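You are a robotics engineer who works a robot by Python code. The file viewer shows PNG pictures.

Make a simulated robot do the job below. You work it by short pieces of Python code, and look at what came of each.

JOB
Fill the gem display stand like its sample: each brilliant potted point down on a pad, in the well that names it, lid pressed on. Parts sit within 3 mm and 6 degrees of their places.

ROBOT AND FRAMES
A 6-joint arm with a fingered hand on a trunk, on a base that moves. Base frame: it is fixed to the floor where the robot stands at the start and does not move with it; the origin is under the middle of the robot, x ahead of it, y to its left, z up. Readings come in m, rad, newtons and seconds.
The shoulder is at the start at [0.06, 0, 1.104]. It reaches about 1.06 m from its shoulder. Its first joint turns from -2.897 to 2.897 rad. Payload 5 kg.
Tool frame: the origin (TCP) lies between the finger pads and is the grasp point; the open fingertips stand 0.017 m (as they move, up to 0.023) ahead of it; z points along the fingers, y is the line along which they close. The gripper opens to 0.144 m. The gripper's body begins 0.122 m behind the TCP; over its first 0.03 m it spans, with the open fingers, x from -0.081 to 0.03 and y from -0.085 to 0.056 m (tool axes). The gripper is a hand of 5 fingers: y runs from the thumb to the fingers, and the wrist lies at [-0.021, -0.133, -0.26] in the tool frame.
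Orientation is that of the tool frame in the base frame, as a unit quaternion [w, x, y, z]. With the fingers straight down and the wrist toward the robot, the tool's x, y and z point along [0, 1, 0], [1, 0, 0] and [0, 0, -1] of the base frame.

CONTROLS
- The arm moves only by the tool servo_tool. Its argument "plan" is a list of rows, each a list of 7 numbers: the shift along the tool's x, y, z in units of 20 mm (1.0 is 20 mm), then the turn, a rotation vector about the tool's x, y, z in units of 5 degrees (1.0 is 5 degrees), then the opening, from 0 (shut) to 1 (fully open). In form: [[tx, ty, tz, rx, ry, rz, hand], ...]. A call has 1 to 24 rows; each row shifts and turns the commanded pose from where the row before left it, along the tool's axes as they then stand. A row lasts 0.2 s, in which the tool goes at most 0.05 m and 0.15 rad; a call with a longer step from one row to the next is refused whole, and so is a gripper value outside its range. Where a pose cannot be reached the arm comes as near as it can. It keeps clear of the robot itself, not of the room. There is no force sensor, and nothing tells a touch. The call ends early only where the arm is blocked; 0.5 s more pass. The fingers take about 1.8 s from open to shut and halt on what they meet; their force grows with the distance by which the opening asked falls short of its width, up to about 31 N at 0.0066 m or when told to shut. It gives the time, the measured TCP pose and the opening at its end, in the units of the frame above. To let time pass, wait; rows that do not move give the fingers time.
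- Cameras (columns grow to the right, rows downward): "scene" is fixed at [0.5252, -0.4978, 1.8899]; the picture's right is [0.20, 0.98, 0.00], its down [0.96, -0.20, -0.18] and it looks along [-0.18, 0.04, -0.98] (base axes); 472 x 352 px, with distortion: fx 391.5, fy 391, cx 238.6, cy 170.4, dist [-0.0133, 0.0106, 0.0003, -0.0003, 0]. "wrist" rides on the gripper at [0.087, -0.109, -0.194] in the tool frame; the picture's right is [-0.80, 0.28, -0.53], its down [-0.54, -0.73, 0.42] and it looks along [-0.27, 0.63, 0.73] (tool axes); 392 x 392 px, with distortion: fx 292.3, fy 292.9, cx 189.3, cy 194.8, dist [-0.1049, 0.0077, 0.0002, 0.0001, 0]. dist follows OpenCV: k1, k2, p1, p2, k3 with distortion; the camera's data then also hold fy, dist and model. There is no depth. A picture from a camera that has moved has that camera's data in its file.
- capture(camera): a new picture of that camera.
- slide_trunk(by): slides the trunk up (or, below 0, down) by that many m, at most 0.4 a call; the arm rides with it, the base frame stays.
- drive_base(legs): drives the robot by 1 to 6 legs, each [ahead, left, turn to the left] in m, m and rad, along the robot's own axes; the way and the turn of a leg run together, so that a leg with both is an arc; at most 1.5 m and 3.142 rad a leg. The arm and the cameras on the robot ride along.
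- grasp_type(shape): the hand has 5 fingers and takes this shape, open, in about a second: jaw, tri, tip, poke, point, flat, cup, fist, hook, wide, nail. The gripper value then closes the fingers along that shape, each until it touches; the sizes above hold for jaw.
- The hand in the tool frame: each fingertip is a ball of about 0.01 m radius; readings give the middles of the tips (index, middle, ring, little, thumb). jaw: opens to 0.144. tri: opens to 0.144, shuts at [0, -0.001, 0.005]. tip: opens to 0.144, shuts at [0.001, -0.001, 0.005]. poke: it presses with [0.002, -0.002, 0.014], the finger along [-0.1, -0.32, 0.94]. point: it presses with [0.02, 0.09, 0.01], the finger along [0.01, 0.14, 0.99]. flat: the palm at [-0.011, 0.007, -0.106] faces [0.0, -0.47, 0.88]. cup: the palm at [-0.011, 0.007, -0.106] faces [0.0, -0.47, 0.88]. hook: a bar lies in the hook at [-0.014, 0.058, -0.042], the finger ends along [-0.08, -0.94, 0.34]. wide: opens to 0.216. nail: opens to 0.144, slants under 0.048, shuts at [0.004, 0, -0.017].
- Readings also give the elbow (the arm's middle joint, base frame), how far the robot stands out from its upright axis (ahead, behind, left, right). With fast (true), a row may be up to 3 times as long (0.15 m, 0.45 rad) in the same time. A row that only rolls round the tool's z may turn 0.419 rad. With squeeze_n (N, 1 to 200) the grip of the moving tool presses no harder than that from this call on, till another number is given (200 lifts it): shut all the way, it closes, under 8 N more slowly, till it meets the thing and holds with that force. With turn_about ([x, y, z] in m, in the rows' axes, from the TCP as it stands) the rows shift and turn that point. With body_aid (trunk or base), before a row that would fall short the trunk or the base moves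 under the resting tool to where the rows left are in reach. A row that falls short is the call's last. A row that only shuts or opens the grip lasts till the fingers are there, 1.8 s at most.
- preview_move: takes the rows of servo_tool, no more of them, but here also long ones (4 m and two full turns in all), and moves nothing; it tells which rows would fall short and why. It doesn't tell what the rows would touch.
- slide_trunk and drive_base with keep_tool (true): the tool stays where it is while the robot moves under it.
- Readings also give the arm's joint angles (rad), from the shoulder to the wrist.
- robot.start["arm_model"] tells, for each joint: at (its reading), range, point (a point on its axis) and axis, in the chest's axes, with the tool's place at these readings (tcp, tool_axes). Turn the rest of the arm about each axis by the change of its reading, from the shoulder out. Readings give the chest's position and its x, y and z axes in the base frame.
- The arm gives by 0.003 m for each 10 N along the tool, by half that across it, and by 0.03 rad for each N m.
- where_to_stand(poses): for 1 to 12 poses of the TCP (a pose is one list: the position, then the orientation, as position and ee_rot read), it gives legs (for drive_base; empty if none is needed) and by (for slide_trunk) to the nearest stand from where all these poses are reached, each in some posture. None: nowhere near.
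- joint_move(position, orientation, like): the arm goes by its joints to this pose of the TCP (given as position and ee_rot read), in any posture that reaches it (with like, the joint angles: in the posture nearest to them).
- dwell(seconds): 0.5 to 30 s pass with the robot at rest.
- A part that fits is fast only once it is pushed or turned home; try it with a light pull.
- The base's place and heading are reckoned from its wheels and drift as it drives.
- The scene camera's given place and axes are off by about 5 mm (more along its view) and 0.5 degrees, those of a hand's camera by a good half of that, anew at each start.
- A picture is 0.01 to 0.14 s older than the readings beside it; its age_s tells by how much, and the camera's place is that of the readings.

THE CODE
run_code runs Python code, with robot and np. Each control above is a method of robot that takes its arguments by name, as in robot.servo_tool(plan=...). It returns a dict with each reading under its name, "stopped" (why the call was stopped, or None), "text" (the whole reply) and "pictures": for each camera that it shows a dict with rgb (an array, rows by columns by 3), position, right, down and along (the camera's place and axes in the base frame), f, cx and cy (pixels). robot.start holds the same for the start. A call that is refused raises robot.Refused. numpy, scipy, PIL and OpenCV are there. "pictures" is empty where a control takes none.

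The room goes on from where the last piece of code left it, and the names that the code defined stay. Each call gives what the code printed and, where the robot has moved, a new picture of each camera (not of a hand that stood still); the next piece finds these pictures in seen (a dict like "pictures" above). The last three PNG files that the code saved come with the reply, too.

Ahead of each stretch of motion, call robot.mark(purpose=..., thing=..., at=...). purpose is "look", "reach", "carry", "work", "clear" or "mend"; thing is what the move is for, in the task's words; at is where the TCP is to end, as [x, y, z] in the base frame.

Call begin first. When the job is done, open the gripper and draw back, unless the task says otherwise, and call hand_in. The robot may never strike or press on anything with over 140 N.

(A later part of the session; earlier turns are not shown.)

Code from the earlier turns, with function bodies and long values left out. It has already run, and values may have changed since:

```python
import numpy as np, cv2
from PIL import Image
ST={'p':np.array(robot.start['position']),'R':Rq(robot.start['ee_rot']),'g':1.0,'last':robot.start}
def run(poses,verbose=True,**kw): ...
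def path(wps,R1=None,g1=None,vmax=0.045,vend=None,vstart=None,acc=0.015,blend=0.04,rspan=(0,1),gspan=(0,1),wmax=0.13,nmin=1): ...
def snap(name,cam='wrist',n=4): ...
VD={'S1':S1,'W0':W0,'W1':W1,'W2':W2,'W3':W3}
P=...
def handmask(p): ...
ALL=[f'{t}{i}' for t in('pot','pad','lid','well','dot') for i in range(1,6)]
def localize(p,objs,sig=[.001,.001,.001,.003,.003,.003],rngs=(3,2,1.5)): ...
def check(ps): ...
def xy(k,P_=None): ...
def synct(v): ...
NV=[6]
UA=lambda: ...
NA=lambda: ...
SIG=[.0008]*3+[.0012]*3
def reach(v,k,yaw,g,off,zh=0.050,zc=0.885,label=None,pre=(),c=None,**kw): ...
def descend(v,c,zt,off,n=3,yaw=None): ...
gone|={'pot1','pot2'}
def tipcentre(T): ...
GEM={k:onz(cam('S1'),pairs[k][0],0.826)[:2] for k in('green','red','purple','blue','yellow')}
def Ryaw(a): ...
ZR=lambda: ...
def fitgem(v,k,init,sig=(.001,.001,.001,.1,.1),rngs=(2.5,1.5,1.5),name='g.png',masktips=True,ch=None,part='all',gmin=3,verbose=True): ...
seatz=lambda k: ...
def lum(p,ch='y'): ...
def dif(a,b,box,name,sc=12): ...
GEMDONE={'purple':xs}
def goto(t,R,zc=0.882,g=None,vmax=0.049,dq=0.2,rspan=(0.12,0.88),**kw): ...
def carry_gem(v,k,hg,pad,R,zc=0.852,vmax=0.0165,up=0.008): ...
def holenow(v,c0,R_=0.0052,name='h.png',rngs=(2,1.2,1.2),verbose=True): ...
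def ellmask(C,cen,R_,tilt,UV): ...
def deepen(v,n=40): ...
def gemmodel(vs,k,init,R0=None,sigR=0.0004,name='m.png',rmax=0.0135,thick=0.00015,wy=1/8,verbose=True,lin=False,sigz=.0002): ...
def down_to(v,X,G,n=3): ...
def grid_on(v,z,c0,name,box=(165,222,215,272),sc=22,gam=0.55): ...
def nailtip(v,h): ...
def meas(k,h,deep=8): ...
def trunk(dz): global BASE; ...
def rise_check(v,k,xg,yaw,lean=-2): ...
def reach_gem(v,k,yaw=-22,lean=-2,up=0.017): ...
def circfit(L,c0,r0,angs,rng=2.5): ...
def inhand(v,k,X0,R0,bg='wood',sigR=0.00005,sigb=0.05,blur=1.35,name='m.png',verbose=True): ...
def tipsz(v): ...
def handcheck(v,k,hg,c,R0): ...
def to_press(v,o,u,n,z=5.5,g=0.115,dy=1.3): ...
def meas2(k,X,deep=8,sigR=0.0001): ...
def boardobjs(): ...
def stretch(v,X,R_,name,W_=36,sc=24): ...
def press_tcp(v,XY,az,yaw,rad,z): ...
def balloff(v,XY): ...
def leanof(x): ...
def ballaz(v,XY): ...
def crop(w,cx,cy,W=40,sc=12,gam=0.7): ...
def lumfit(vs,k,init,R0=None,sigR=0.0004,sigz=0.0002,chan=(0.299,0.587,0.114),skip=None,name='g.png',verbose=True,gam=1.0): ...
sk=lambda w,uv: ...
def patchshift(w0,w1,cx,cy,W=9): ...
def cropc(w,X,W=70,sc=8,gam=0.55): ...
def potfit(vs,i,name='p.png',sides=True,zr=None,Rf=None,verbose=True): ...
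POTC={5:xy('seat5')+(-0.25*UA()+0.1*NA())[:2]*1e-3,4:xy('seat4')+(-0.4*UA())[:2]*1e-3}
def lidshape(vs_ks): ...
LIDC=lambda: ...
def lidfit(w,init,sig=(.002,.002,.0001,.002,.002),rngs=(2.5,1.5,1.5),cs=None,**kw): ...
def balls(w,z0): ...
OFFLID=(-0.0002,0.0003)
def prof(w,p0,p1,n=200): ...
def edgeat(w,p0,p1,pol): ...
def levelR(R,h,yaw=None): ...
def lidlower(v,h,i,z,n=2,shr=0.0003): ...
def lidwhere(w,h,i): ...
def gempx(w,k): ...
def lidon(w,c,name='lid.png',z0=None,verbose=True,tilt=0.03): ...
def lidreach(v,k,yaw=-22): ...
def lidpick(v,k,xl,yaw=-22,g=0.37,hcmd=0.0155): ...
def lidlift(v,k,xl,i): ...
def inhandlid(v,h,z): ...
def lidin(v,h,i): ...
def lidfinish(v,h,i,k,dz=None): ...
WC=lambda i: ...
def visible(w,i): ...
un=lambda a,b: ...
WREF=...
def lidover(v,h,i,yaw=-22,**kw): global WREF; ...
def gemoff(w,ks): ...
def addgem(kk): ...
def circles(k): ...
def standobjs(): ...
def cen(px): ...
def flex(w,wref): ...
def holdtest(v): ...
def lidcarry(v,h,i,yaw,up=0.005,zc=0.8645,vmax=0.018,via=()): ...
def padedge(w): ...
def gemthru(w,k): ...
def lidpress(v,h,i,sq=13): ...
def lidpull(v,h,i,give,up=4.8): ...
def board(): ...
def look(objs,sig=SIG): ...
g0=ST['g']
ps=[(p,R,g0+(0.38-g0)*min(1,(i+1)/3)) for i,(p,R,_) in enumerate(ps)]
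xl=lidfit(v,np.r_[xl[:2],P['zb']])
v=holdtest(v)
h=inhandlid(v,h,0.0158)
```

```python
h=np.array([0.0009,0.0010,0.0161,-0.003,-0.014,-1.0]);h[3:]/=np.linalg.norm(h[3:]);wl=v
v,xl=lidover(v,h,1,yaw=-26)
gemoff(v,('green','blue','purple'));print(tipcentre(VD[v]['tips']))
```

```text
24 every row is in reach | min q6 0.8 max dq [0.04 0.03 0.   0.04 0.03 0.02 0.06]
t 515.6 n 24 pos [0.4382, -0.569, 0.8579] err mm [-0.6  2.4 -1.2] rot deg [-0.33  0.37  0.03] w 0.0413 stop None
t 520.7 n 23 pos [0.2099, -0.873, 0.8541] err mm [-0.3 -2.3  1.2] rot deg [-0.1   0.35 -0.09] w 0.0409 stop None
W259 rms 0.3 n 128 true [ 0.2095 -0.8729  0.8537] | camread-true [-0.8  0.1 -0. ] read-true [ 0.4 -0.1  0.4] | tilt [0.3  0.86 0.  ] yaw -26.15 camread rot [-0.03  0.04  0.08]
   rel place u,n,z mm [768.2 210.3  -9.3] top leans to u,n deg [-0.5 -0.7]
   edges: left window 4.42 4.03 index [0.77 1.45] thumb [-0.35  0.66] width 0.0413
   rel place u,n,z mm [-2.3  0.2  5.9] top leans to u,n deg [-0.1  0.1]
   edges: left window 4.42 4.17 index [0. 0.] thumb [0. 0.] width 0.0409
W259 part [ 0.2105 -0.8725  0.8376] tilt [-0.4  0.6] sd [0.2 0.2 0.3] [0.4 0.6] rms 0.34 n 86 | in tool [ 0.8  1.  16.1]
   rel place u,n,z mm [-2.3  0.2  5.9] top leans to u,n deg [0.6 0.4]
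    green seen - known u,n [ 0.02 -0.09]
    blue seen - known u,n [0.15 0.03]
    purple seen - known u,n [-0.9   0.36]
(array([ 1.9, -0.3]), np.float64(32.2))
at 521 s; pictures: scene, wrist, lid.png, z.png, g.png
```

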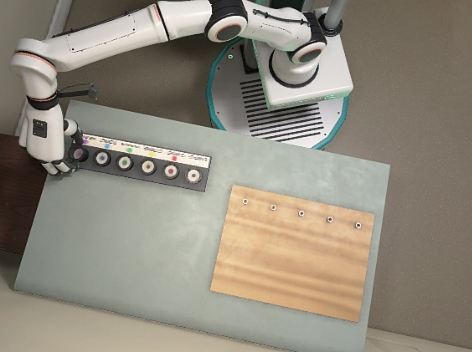

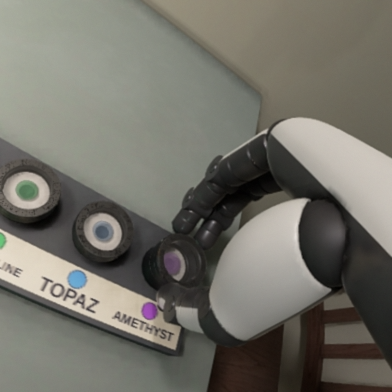

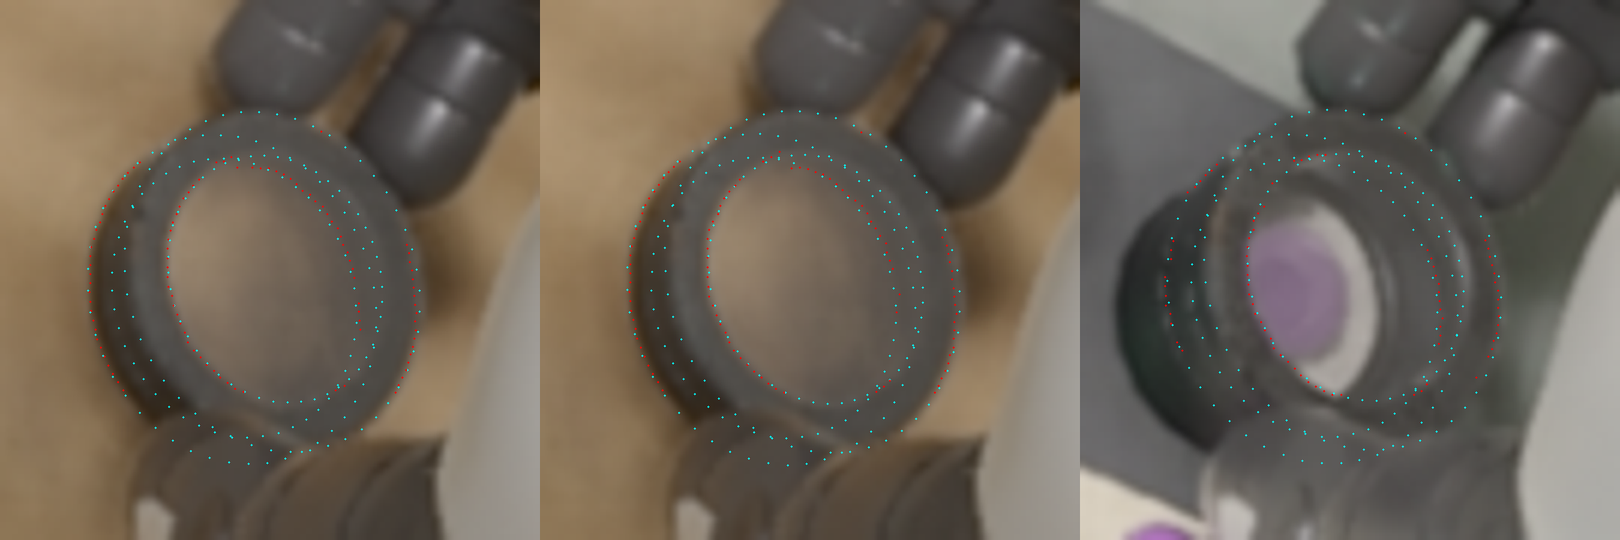

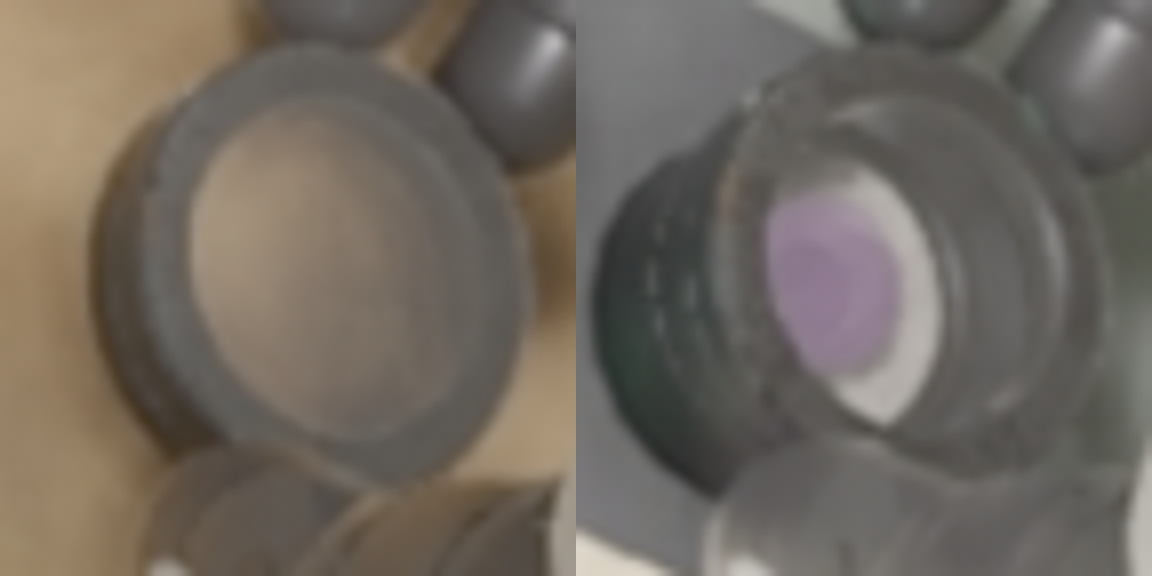

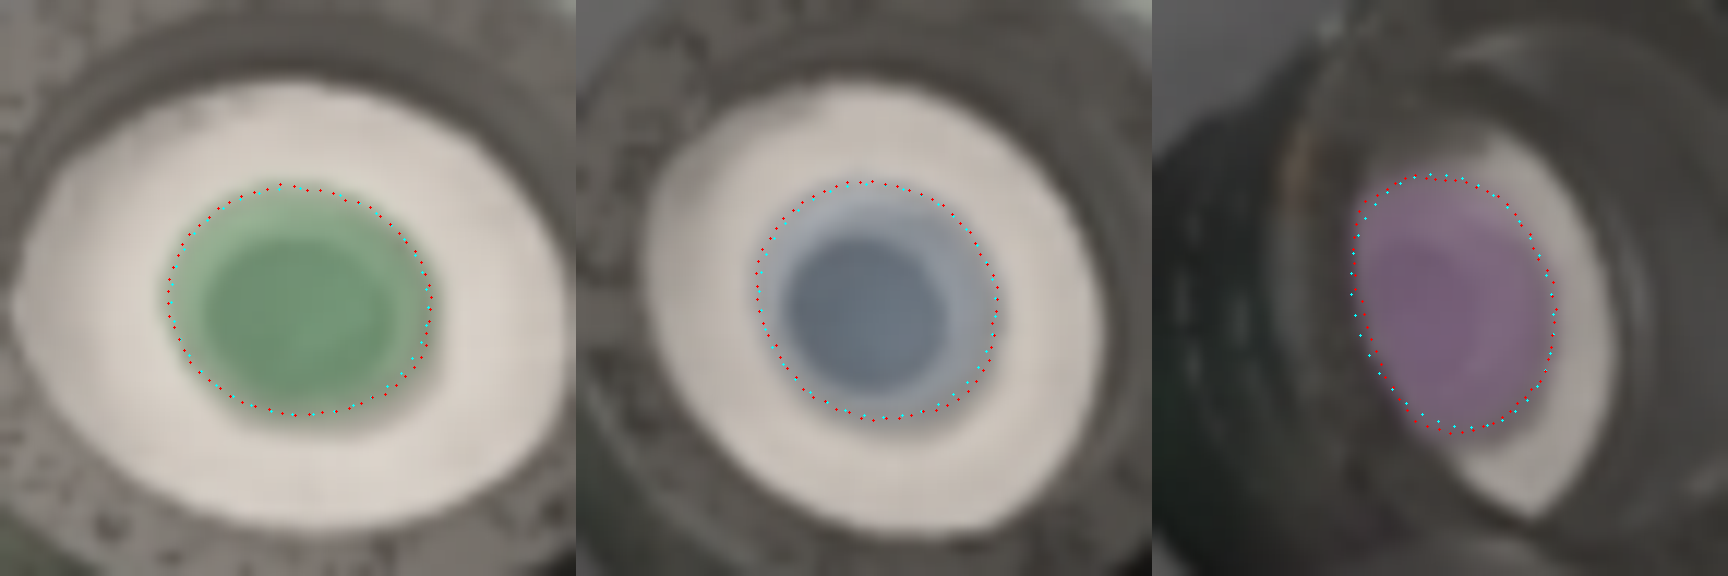

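```python
print(h, POTC[1], ZR())
```

```text
[ 9.00000000e-04  1.00000000e-03  1.61000000e-02 -2.99969255e-03 -1.39985652e-02 -9.99897516e-01] [ 0.21123484 -0.87027226] 0.8317426895394054
at 521 s; pictures: none, as the robot has not moved
```

```python
robot.mark(purpose='carry',thing='lid, onto the AMETHYST pot',at=list(np.r_[POTC[1],ZR()+0.002]-ST['R']@h[:3]))
r=run(lidlower(v,h,1,ZR()+0.002)); v=look(standobjs()); lidwhere(v,h,1)
Image.fromarray(np.hstack([crop(w,176,264,W=72,sc=8,gam=0.55) for w in (WREF,v)])).save('z.png')
```

```text
t 521.2 n 2 pos [0.209, -0.8698, 0.8514] err mm [-1.1  1.2  1.5] rot deg [-0.2   0.29  0.06] w 0.0409 stop None
W260 rms 0.29 n 133 true [ 0.21   -0.8707  0.8512] | camread-true [0.7 0.7 0.3] read-true [-1.   0.9  0.2] | tilt [0.21 1.02 0.  ] yaw -26.17 camread rot [ 0.01 -0.01  0.05]
   rel place u,n,z mm [-0.1 -0.2  3.4] top leans to u,n deg [0.1 0.2]
   edges: left window 4.42 4.12 index [0.   0.04] thumb [0.   0.01] width 0.0409
at 521 s; pictures: scene, wrist, z.png
```

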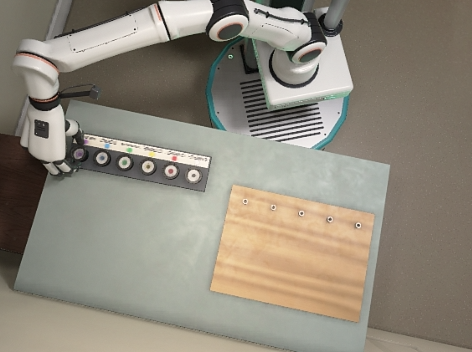

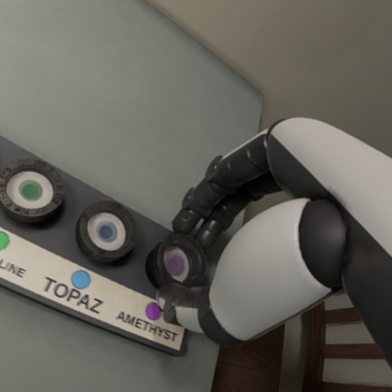

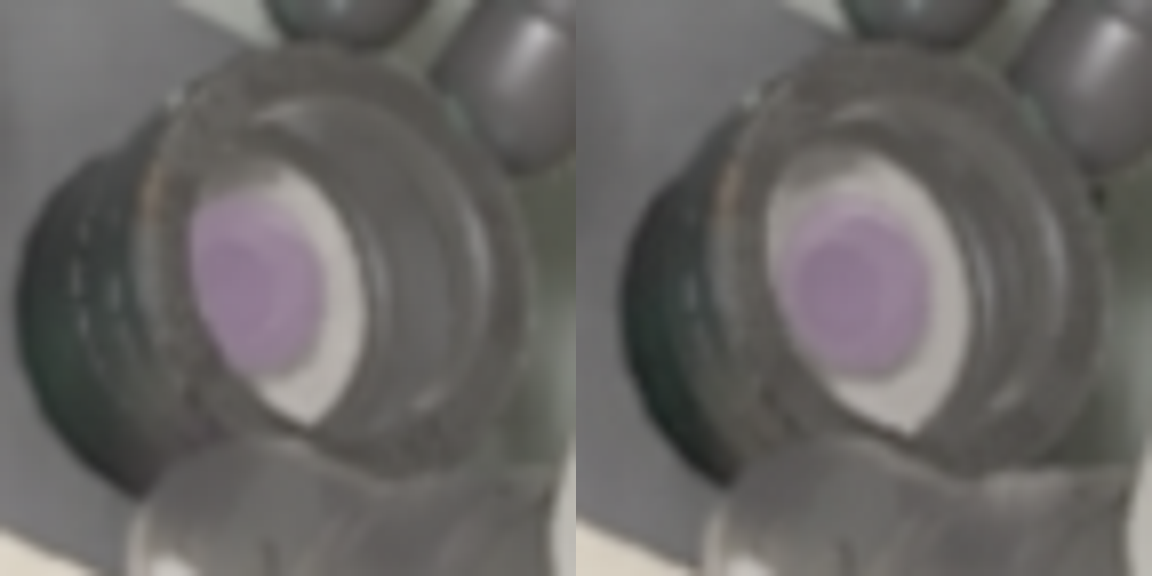

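```python
v=lidin(v,h,1)
xs=gemthru(v,'purple')
```

```text
W261 rms 0.27 n 132 true [ 0.2099 -0.8707  0.8428] | camread-true [ 0.7 -0.3 -1.1] read-true [-0.2 -0.3  0.8] | tilt [0.28 0.88 0.  ] yaw -26.1 camread rot [-0.02  0.    0.04]
   rel place u,n,z mm [-0.1 -0.3 -5. ] top leans to u,n deg [-0.   0.1]
   edges: left window 4.42 4.35 index [0.01 0.04] thumb [0.07 0.07] width 0.0409
pad width 24.5 29.4
W261 purple [ 0.2115 -0.8697  0.8343] leans u,n [-1.9 -1.4] sd [0.9 1.2] n 60 rms 0.14 | in tool [1.6 1.2 8.5]
['W261'] purple [ 0.2115 -0.8697  0.8343] R 9.06 leans u,n [-1.8 -1.4] sd [1.3 1.3] [0.08 0.14 0.2 ] n [60]
at 522 s; pictures: scene, wrist, z.png, g.png
```

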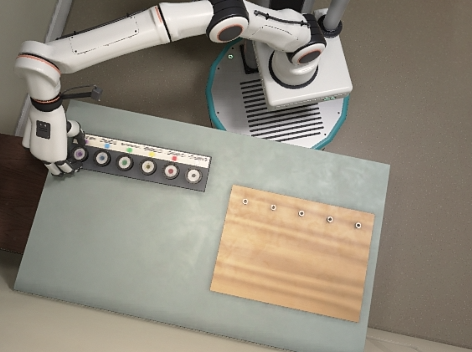

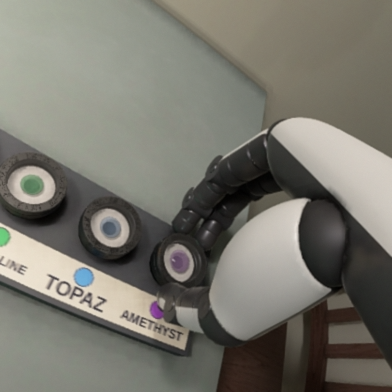

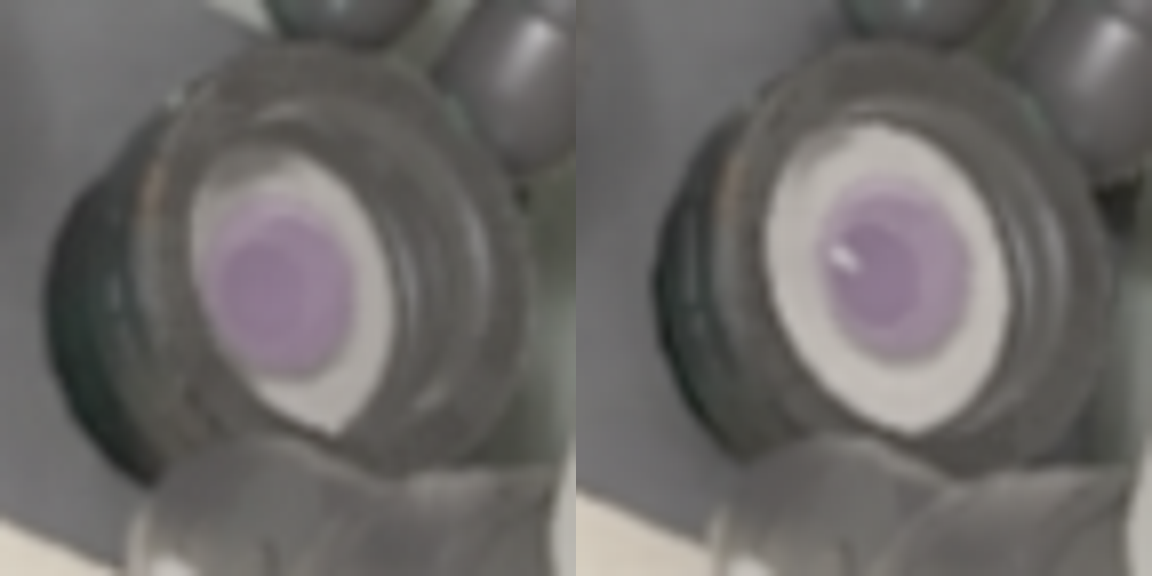

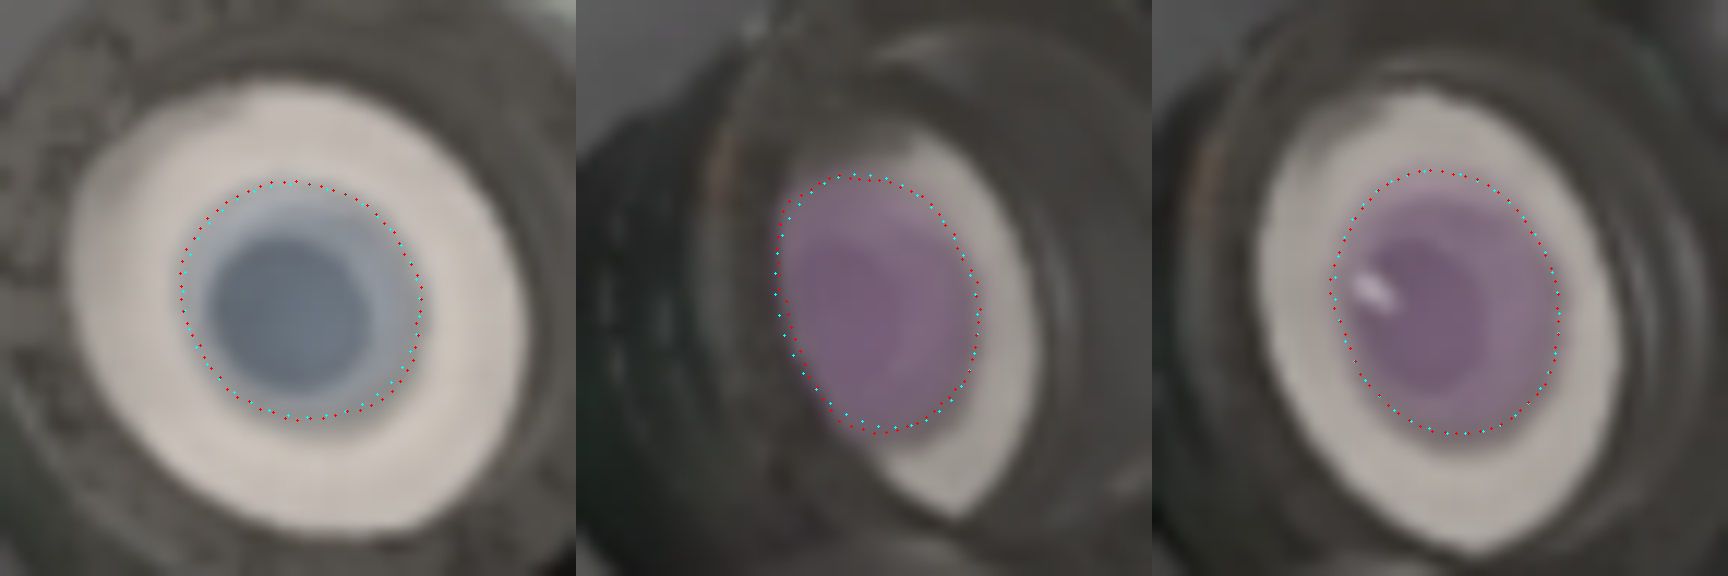

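```python
v,give=lidpress(v,h,1)
print(give)
Image.fromarray(np.hstack([crop(w,176,264,W=72,sc=8,gam=0.55) for w in ('W261',v)])).save('z.png')
```

```text
t 523.5 n 7 pos [0.2088, -0.8706, 0.8417] err mm [-1.1  0.1  6.1] rot deg [-0.19 -0.15 -0.05] w 0.0401 stop None
W262 rms 0.28 n 132 true [ 0.2097 -0.8705  0.8415] | camread-true [-0.1  0.1 -0.8] read-true [-0.9 -0.1  0.2] | tilt [-0.04  0.7   0.  ] yaw -26.18 camread rot [ 0.01  0.02 -0.  ]
   rel place u,n,z mm [ 0.  -0.4 -6.4] top leans to u,n deg [ 0.2 -0.2]
   edges: left window 5.38 5.19 index [-0.8   0.52] thumb [ 0.09 -1.1 ] width 0.0401
give [-0.1  0.2  5.9] pad width 29.4 29.4
5.943236919792816
at 523 s; pictures: scene, wrist, z.png
```

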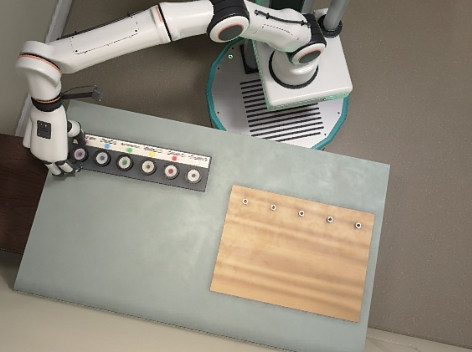

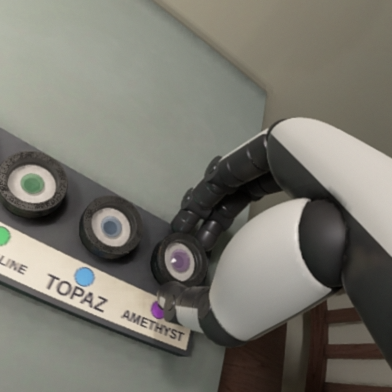

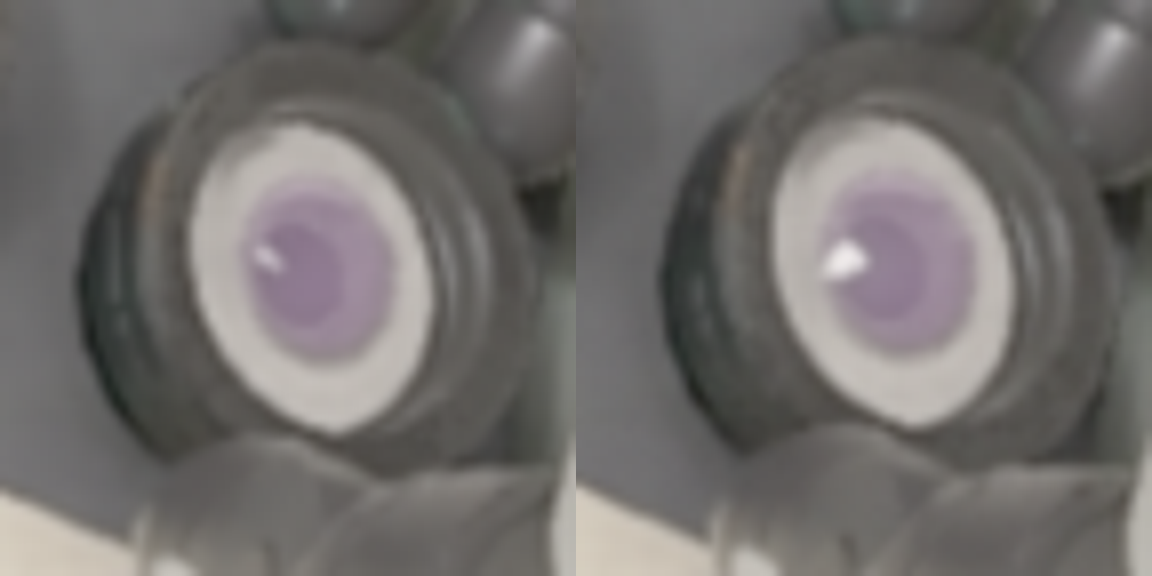

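```python
vp=v
v=lidpull(v,h,1,give)
xg=fitgem(v,'purple',np.r_[xs[:2],seatz('purple')+0.002],sig=(.0003,.0003,.003,.3,.3),masktips=False)
print('gem rise mm',(xg[2]-seatz('purple'))*1e3)
xl=lidon(v,POTC[1],z0=P['zs']+0.021,tilt=0.2)
```

```text
t 524.1 n 2 pos [0.2097, -0.8709, 0.8421] err mm [-0.2 -0.2  1.5] rot deg [-0.12  0.17  0.01] w 0.0397 stop None
t 525.0 n 3 pos [0.2094, -0.8707, 0.8466] err mm [-0.5 -0.   0.3] rot deg [-0.12  0.17  0.11] w 0.0382 stop None
W263 rms 0.29 n 133 true [ 0.2102 -0.8713  0.8467] | camread-true [ 0.3 -0.1 -0.7] read-true [-0.8  0.6 -0.1] | tilt [0.2  0.91 0.  ] yaw -26.15 camread rot [-0.02  0.01  0.05]
   rel place u,n,z mm [-0.5  0.2 -1.2] top leans to u,n deg [0.  0.1]
   edges: left window 3.52 3.2 index [-1.11  1.01] thumb [-0.07 -0.02] width 0.0382
pad width 29.4 29.8 TCP rise 5.2
W263 purple [ 0.2116 -0.8697  0.8379] leans u,n [-1.8 -2.5] sd [1.  1.4] n 60 rms 0.15 | in tool [2.1 0.7 8.8]
gem rise mm 3.511073302133849
   rel place u,n,z mm [-0.4 -0.1 22.2] top leans to u,n deg [-0.2  0.3]
at 525 s; pictures: scene, wrist, z.png, g.png, lid.png
```

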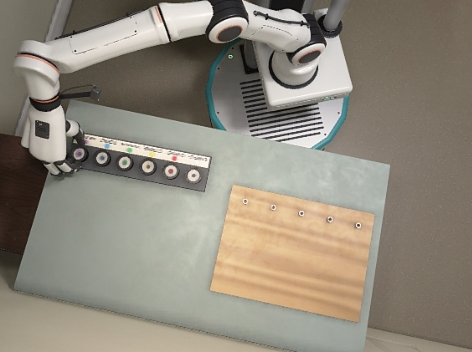

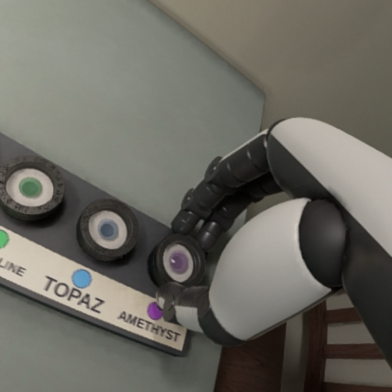

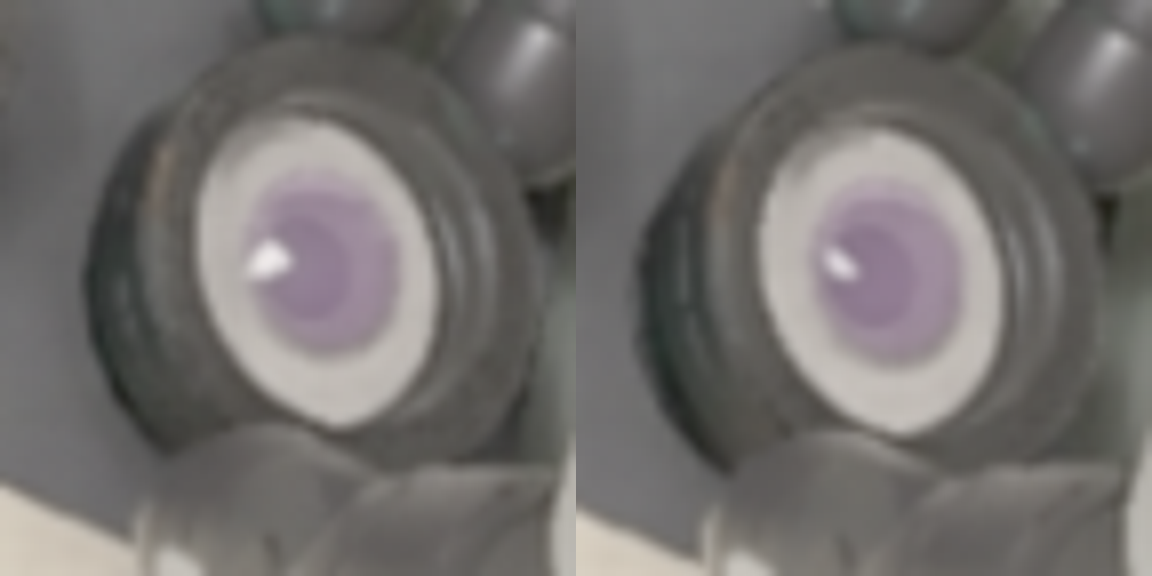

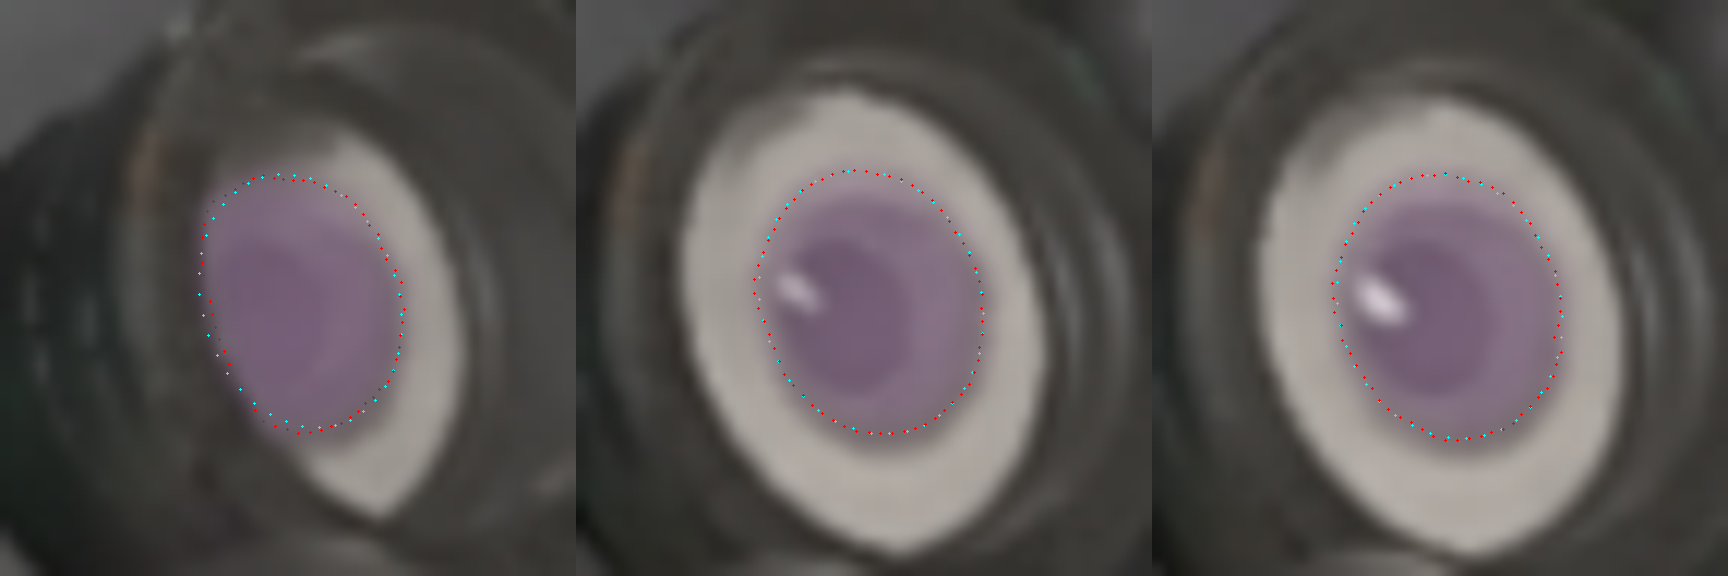

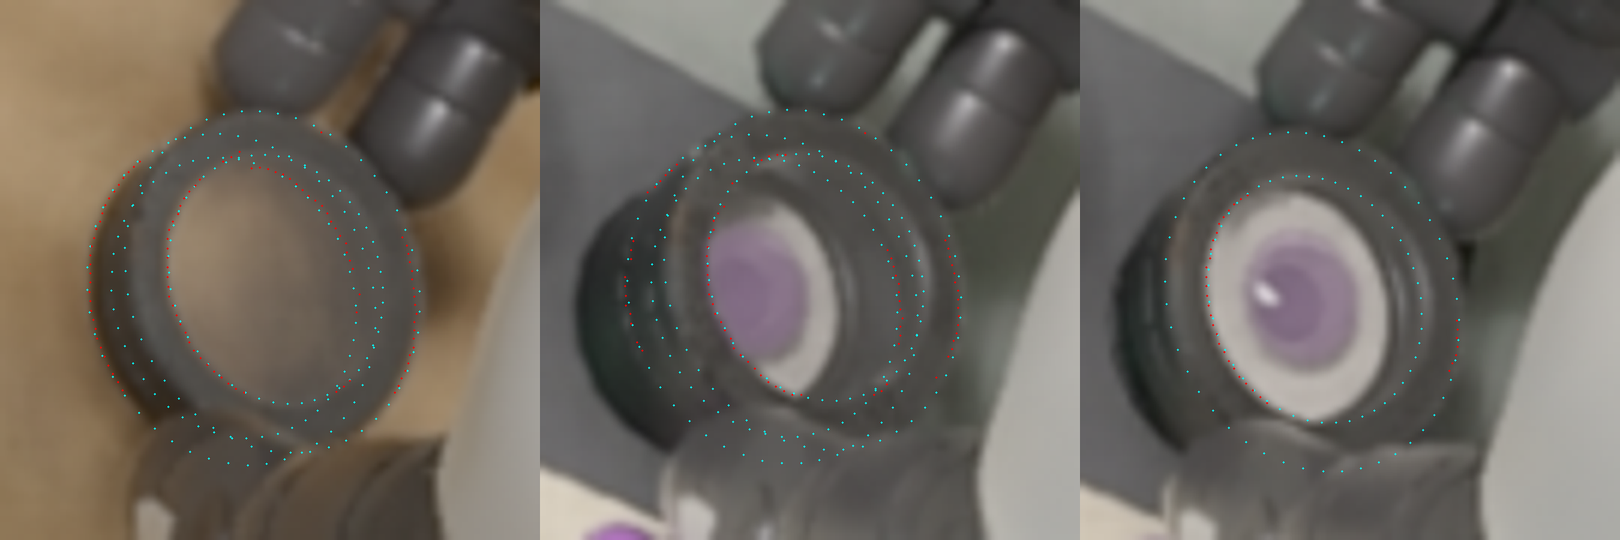

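```python
GEMDONE['purple'][:2]=xs[:2]
v=lidfinish(v,h,1,'purple',dz=4.0)
```

```text
t 525.7 n 3 pos [0.2104, -0.87, 0.8424] err mm [ 0.2  1.3 -0.3] rot deg [-0.1   0.23 -0.  ] w 0.0383 stop None
W264 rms 0.29 n 131 true [ 0.2095 -0.8711  0.8437] | camread-true [ 0.5 -0.5 -0.6] read-true [ 0.9  1.1 -1.3] | tilt [0.17 0.93 0.  ] yaw -26.18 camread rot [-0.01 -0.    0.01]
   rel place u,n,z mm [-0.6 -0.5 -4.1] top leans to u,n deg [0.1 0.1]
   edges: left window 3.67 3.43 index [-0.31  0.16] thumb [-0.06 -0.16] width 0.0383
t 527.4 n 1 pos [0.2105, -0.87, 0.842] err mm [ 1.   1.1 -1.7] rot deg [0.09 0.18 0.19] w 0.0608 stop None
W265 rms 0.29 n 131 true [ 0.2094 -0.871   0.8433] | camread-true [ 0.6 -0.6 -0.6] read-true [ 1.1  1.  -1.3] | tilt [0.21 0.92 0.  ] yaw -26.19 camread rot [-0.02  0.    0.01]
   rel place u,n,z mm [-0.7 -0.1 18.3] top leans to u,n deg [-0.6 -0.1]
W265 purple [ 0.2111 -0.8697  0.8343] leans u,n [-0.  -2.1] sd [1.  1.3] n 60 rms 0.15 | in tool [1.9 1.1 9. ]
['W265'] purple [ 0.2111 -0.8697  0.8343] R 9.05 leans u,n [-0.1 -2.1] sd [1.4 1.4] [0.09 0.14 0.2 ] n [60]
['W265'] purple [ 0.2108 -0.8695  0.8344] R 8.9 LEANS u,n [-0.4 -1.4] sd [0.4 0.2] blur [ 1.16  1.21 -0.3 ] rms 2.63 shadow [ 0.4 -2.6  0.5] 0.03 hole u,n [-2.43 -2.06 -0.36]
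   rel place u,n,z mm [ 0.2  0.2 -0. ] top leans to u,n deg [-0.1 -2.1]
at 527 s; pictures: scene, wrist, lid.png, g.png, m.png
```

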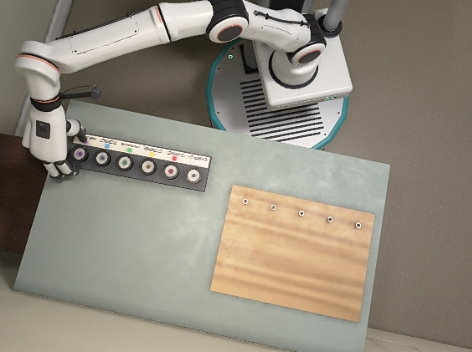

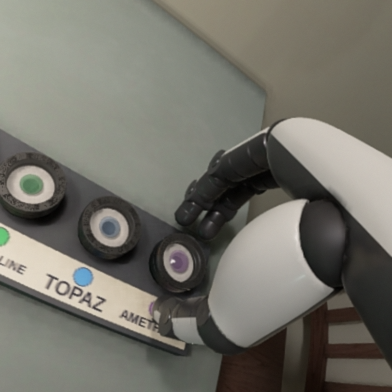

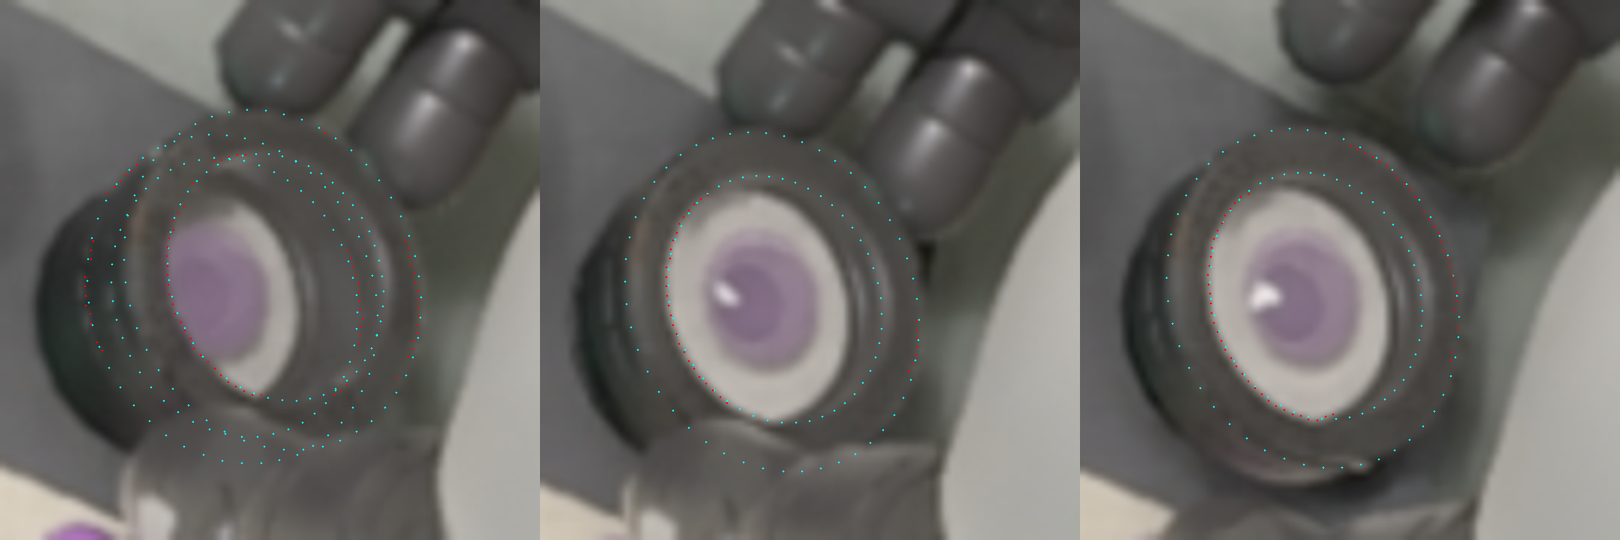

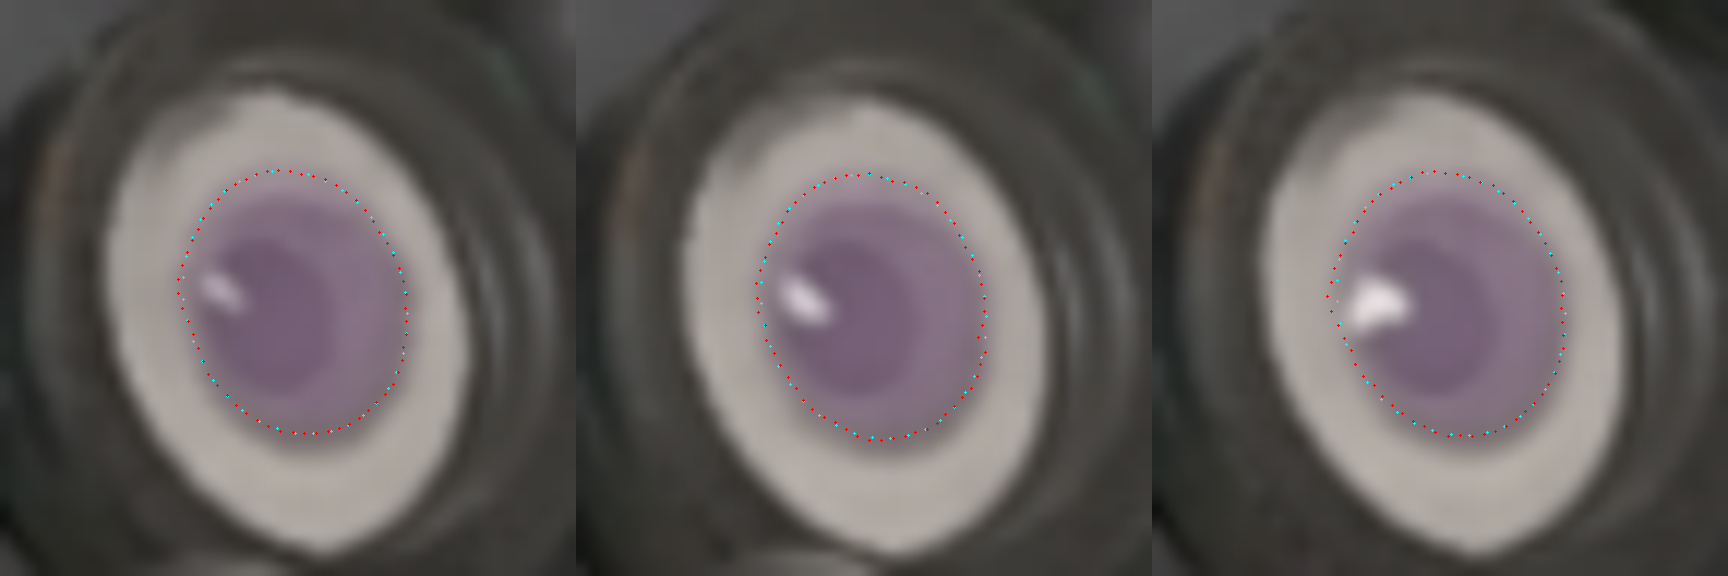

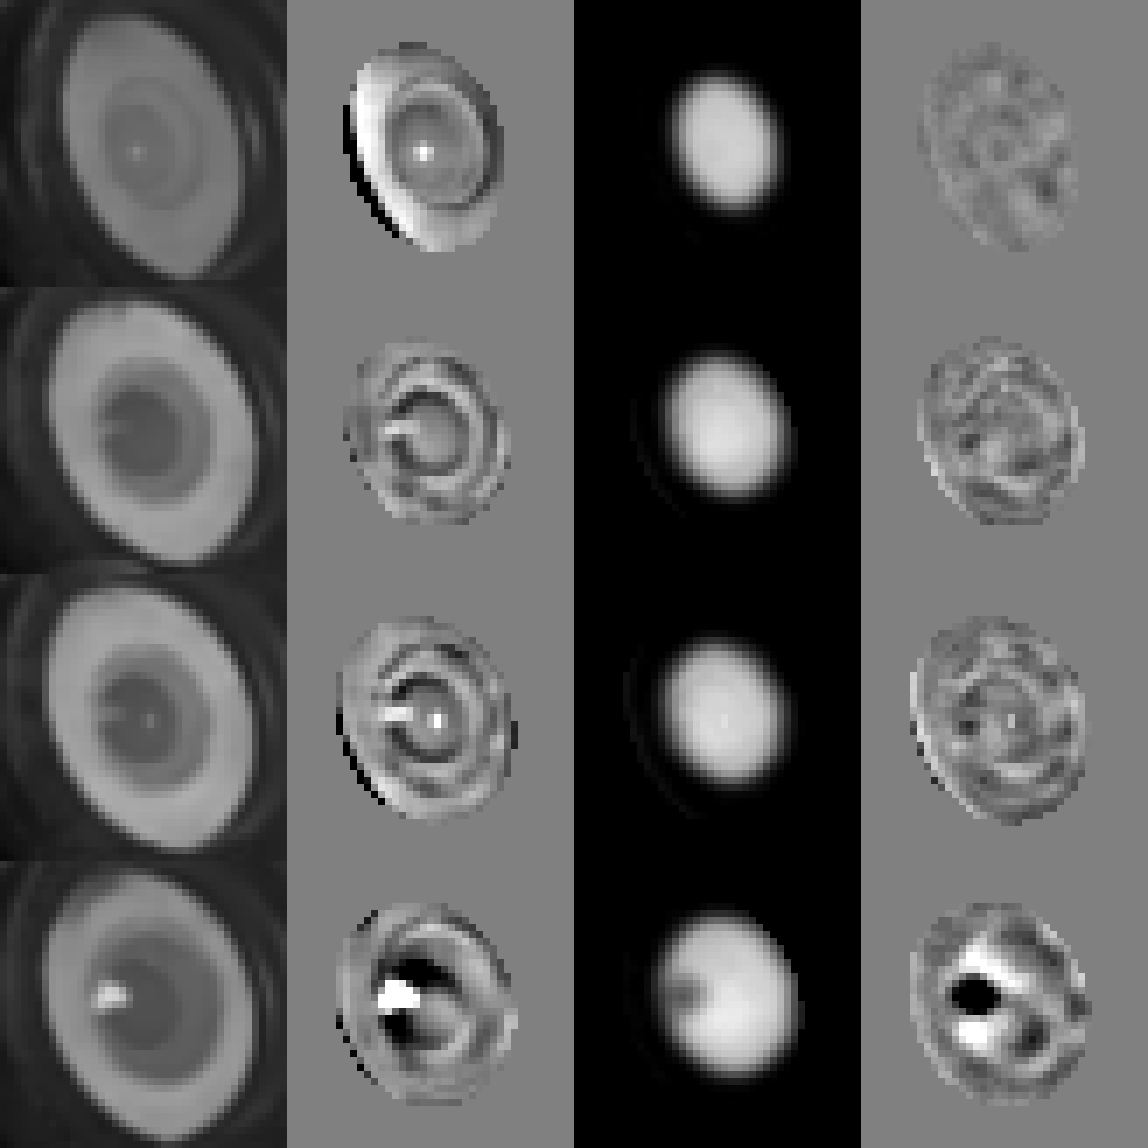

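```python
print(ST['p'],ST['g'],UA(),NA(),[WC(i) for i in range(1,7)])
```

```text
[ 0.20946722 -0.87105714  0.84372455] 0.42 [0.37580233 0.92669985 0.        ] [ 0.92669985 -0.37580233  0.        ] [array([ 0.21084686, -0.86985354]), array([ 0.23490263, -0.81053384]), array([ 0.2589584 , -0.75121414]), array([ 0.28301418, -0.69189444]), array([ 0.30706995, -0.63257474]), array([ 0.33112572, -0.57325504])]
at 527 s; pictures: none, as the robot has not moved
```

```python
cp=np.array([0.087,-0.109,-0.194]);cr=np.array([-0.80,0.28,-0.53]);cd=np.array([-0.54,-0.73,0.42]);ca=np.array([-0.27,0.63,0.73])
def wpix(p,R,X):
    d=(X-(p+R@cp))@R
    x=d@cr/(d@ca);y=d@cd/(d@ca);r2=x*x+y*y;k=1-0.1049*r2+0.0077*r2*r2
    return np.c_[189.3+292.3*x*k,194.8+292.9*y*k].round(0)
X=np.array([np.r_[WC(i),P['zs']+0.017] for i in range(1,7)])
for du,dn,dz,yaw in [(0.06,0,0.12,-26),(0.08,-0.02,0.12,-26),(0.05,-0.03,0.14,-26),(0.04,0,0.15,-26)]:
    t=ST['p']+UA()*du+NA()*dn+[0,0,dz]
    print(du,dn,dz,yaw,wpix(t,Ryaw(yaw),X).tolist())
```

```text
0.06 0 0.12 -26 [[170.0, 304.0], [123.0, 283.0], [70.0, 258.0], [13.0, 231.0], [-46.0, 200.0], [-105.0, 168.0]]
0.08 -0.02 0.12 -26 [[188.0, 294.0], [144.0, 274.0], [95.0, 250.0], [41.0, 224.0], [-16.0, 195.0], [-73.0, 163.0]]
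0.05 -0.03 0.14 -26 [[163.0, 281.0], [119.0, 260.0], [70.0, 236.0], [19.0, 210.0], [-35.0, 182.0], [-89.0, 152.0]]
0.04 0 0.15 -26 [[146.0, 301.0], [99.0, 281.0], [49.0, 257.0], [-5.0, 231.0], [-61.0, 203.0], [-116.0, 173.0]]
at 527 s; pictures: none, as the robot has not moved
```

```python
for du,dn,dz,yaw in [(0.15,-0.05,0.13,-26),(0.17,-0.06,0.12,-26),(0.18,-0.08,0.12,-26),(0.2,-0.07,0.11,-26)]:
    t=ST['p']+UA()*du+NA()*dn+[0,0,dz]
    print(du,dn,dz,yaw,wpix(t,Ryaw(yaw),X).tolist())
synct(v)
tend=ST['p']+UA()*0.17+NA()*(-0.06)+[0,0,0.12]
ps=path([ST['p']+[0,0,0.075],tend],ST['R'],1.0,vmax=0.04,blend=0.04,gspan=(0.3,1))
print(check(ps));print([(p.round(3).tolist(),round(g,2)) for p,_,g in ps])
```

```text
0.15 -0.05 0.13 -26 [[229.0, 293.0], [193.0, 276.0], [152.0, 256.0], [107.0, 233.0], [58.0, 208.0], [6.0, 181.0]]
0.17 -0.06 0.12 -26 [[245.0, 291.0], [210.0, 273.0], [171.0, 253.0], [127.0, 231.0], [79.0, 206.0], [28.0, 179.0]]
0.18 -0.08 0.12 -26 [[252.0, 280.0], [218.0, 263.0], [181.0, 244.0], [140.0, 222.0], [94.0, 197.0], [45.0, 170.0]]
0.2 -0.07 0.11 -26 [[265.0, 290.0], [232.0, 273.0], [195.0, 254.0], [154.0, 233.0], [108.0, 208.0], [58.0, 181.0]]
9 every row is in reach | min q6 1.49 max dq [0.02 0.14 0.   0.19 0.05 0.09 0.02]
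True
[([0.209, -0.871, 0.856], np.float64(0.42)), ([0.209, -0.871, 0.883], np.float64(0.42)), ([0.21, -0.856, 0.917], np.float64(0.45)), ([0.212, -0.82, 0.931], np.float64(0.54)), ([0.214, -0.782, 0.941], np.float64(0.63)), ([0.215, -0.746, 0.95], np.float64(0.72)), ([0.216, -0.718, 0.957], np.float64(0.82)), ([0.217, -0.7, 0.961], np.float64(0.91)), ([0.218, -0.691, 0.963], 1.0)]
at 527 s; pictures: scene, wrist
```

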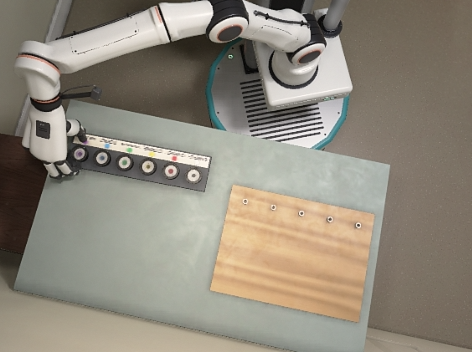

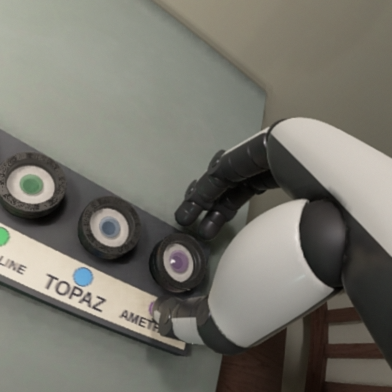

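```python
tend=ST['p']+UA()*0.105+NA()*(-0.085)+[0,0,0.155]
print(wpix(tend,ST['R'],X).tolist())
ps=path([ST['p']+[0,0,0.08],tend],ST['R'],1.0,vmax=0.04,blend=0.04,gspan=(0.28,1))
if check(ps):
    robot.mark(purpose='clear',thing='gem display stand, hand clear at the end',at=[float(a) for a in tend])
    r=run(ps)
    v=look(standobjs());deepen(v,12)
    im=robot.capture(camera='wrist')['pictures']['wrist']['rgb']
    Image.fromarray(im[110:330,0:260]).resize((1560,1320),Image.LANCZOS).save('z.png')
    im=robot.capture(camera='scene')['pictures']['scene']['rgb']
    Image.fromarray(im[110:220,50:230]).resize((1620,990),Image.LANCZOS).save('s.png')
```

```text
[[200.0, 261.0], [164.0, 242.0], [124.0, 222.0], [81.0, 199.0], [36.0, 174.0], [-12.0, 148.0]]
9 every row is in reach | min q6 1.49 max dq [0.01 0.12 0.   0.14 0.05 0.11 0.01]
t 529.7 n 9 pos [0.1692, -0.7411, 0.9958] err mm [-0.9  0.7 -2.5] rot deg [-0.14  0.07  0.1 ] w 0.1339 stop None
W266 rms 0.43 n 186 true [ 0.1692 -0.7418  0.9973] | camread-true [ 0.3  0.4 -0.6] read-true [-0.   0.7 -1.5] | tilt [0.24 0.9  0.  ] yaw -26.05 camread rot [ 0.03 -0.   -0.  ]
at 535 s; pictures: scene, wrist, z.png, s.png
```

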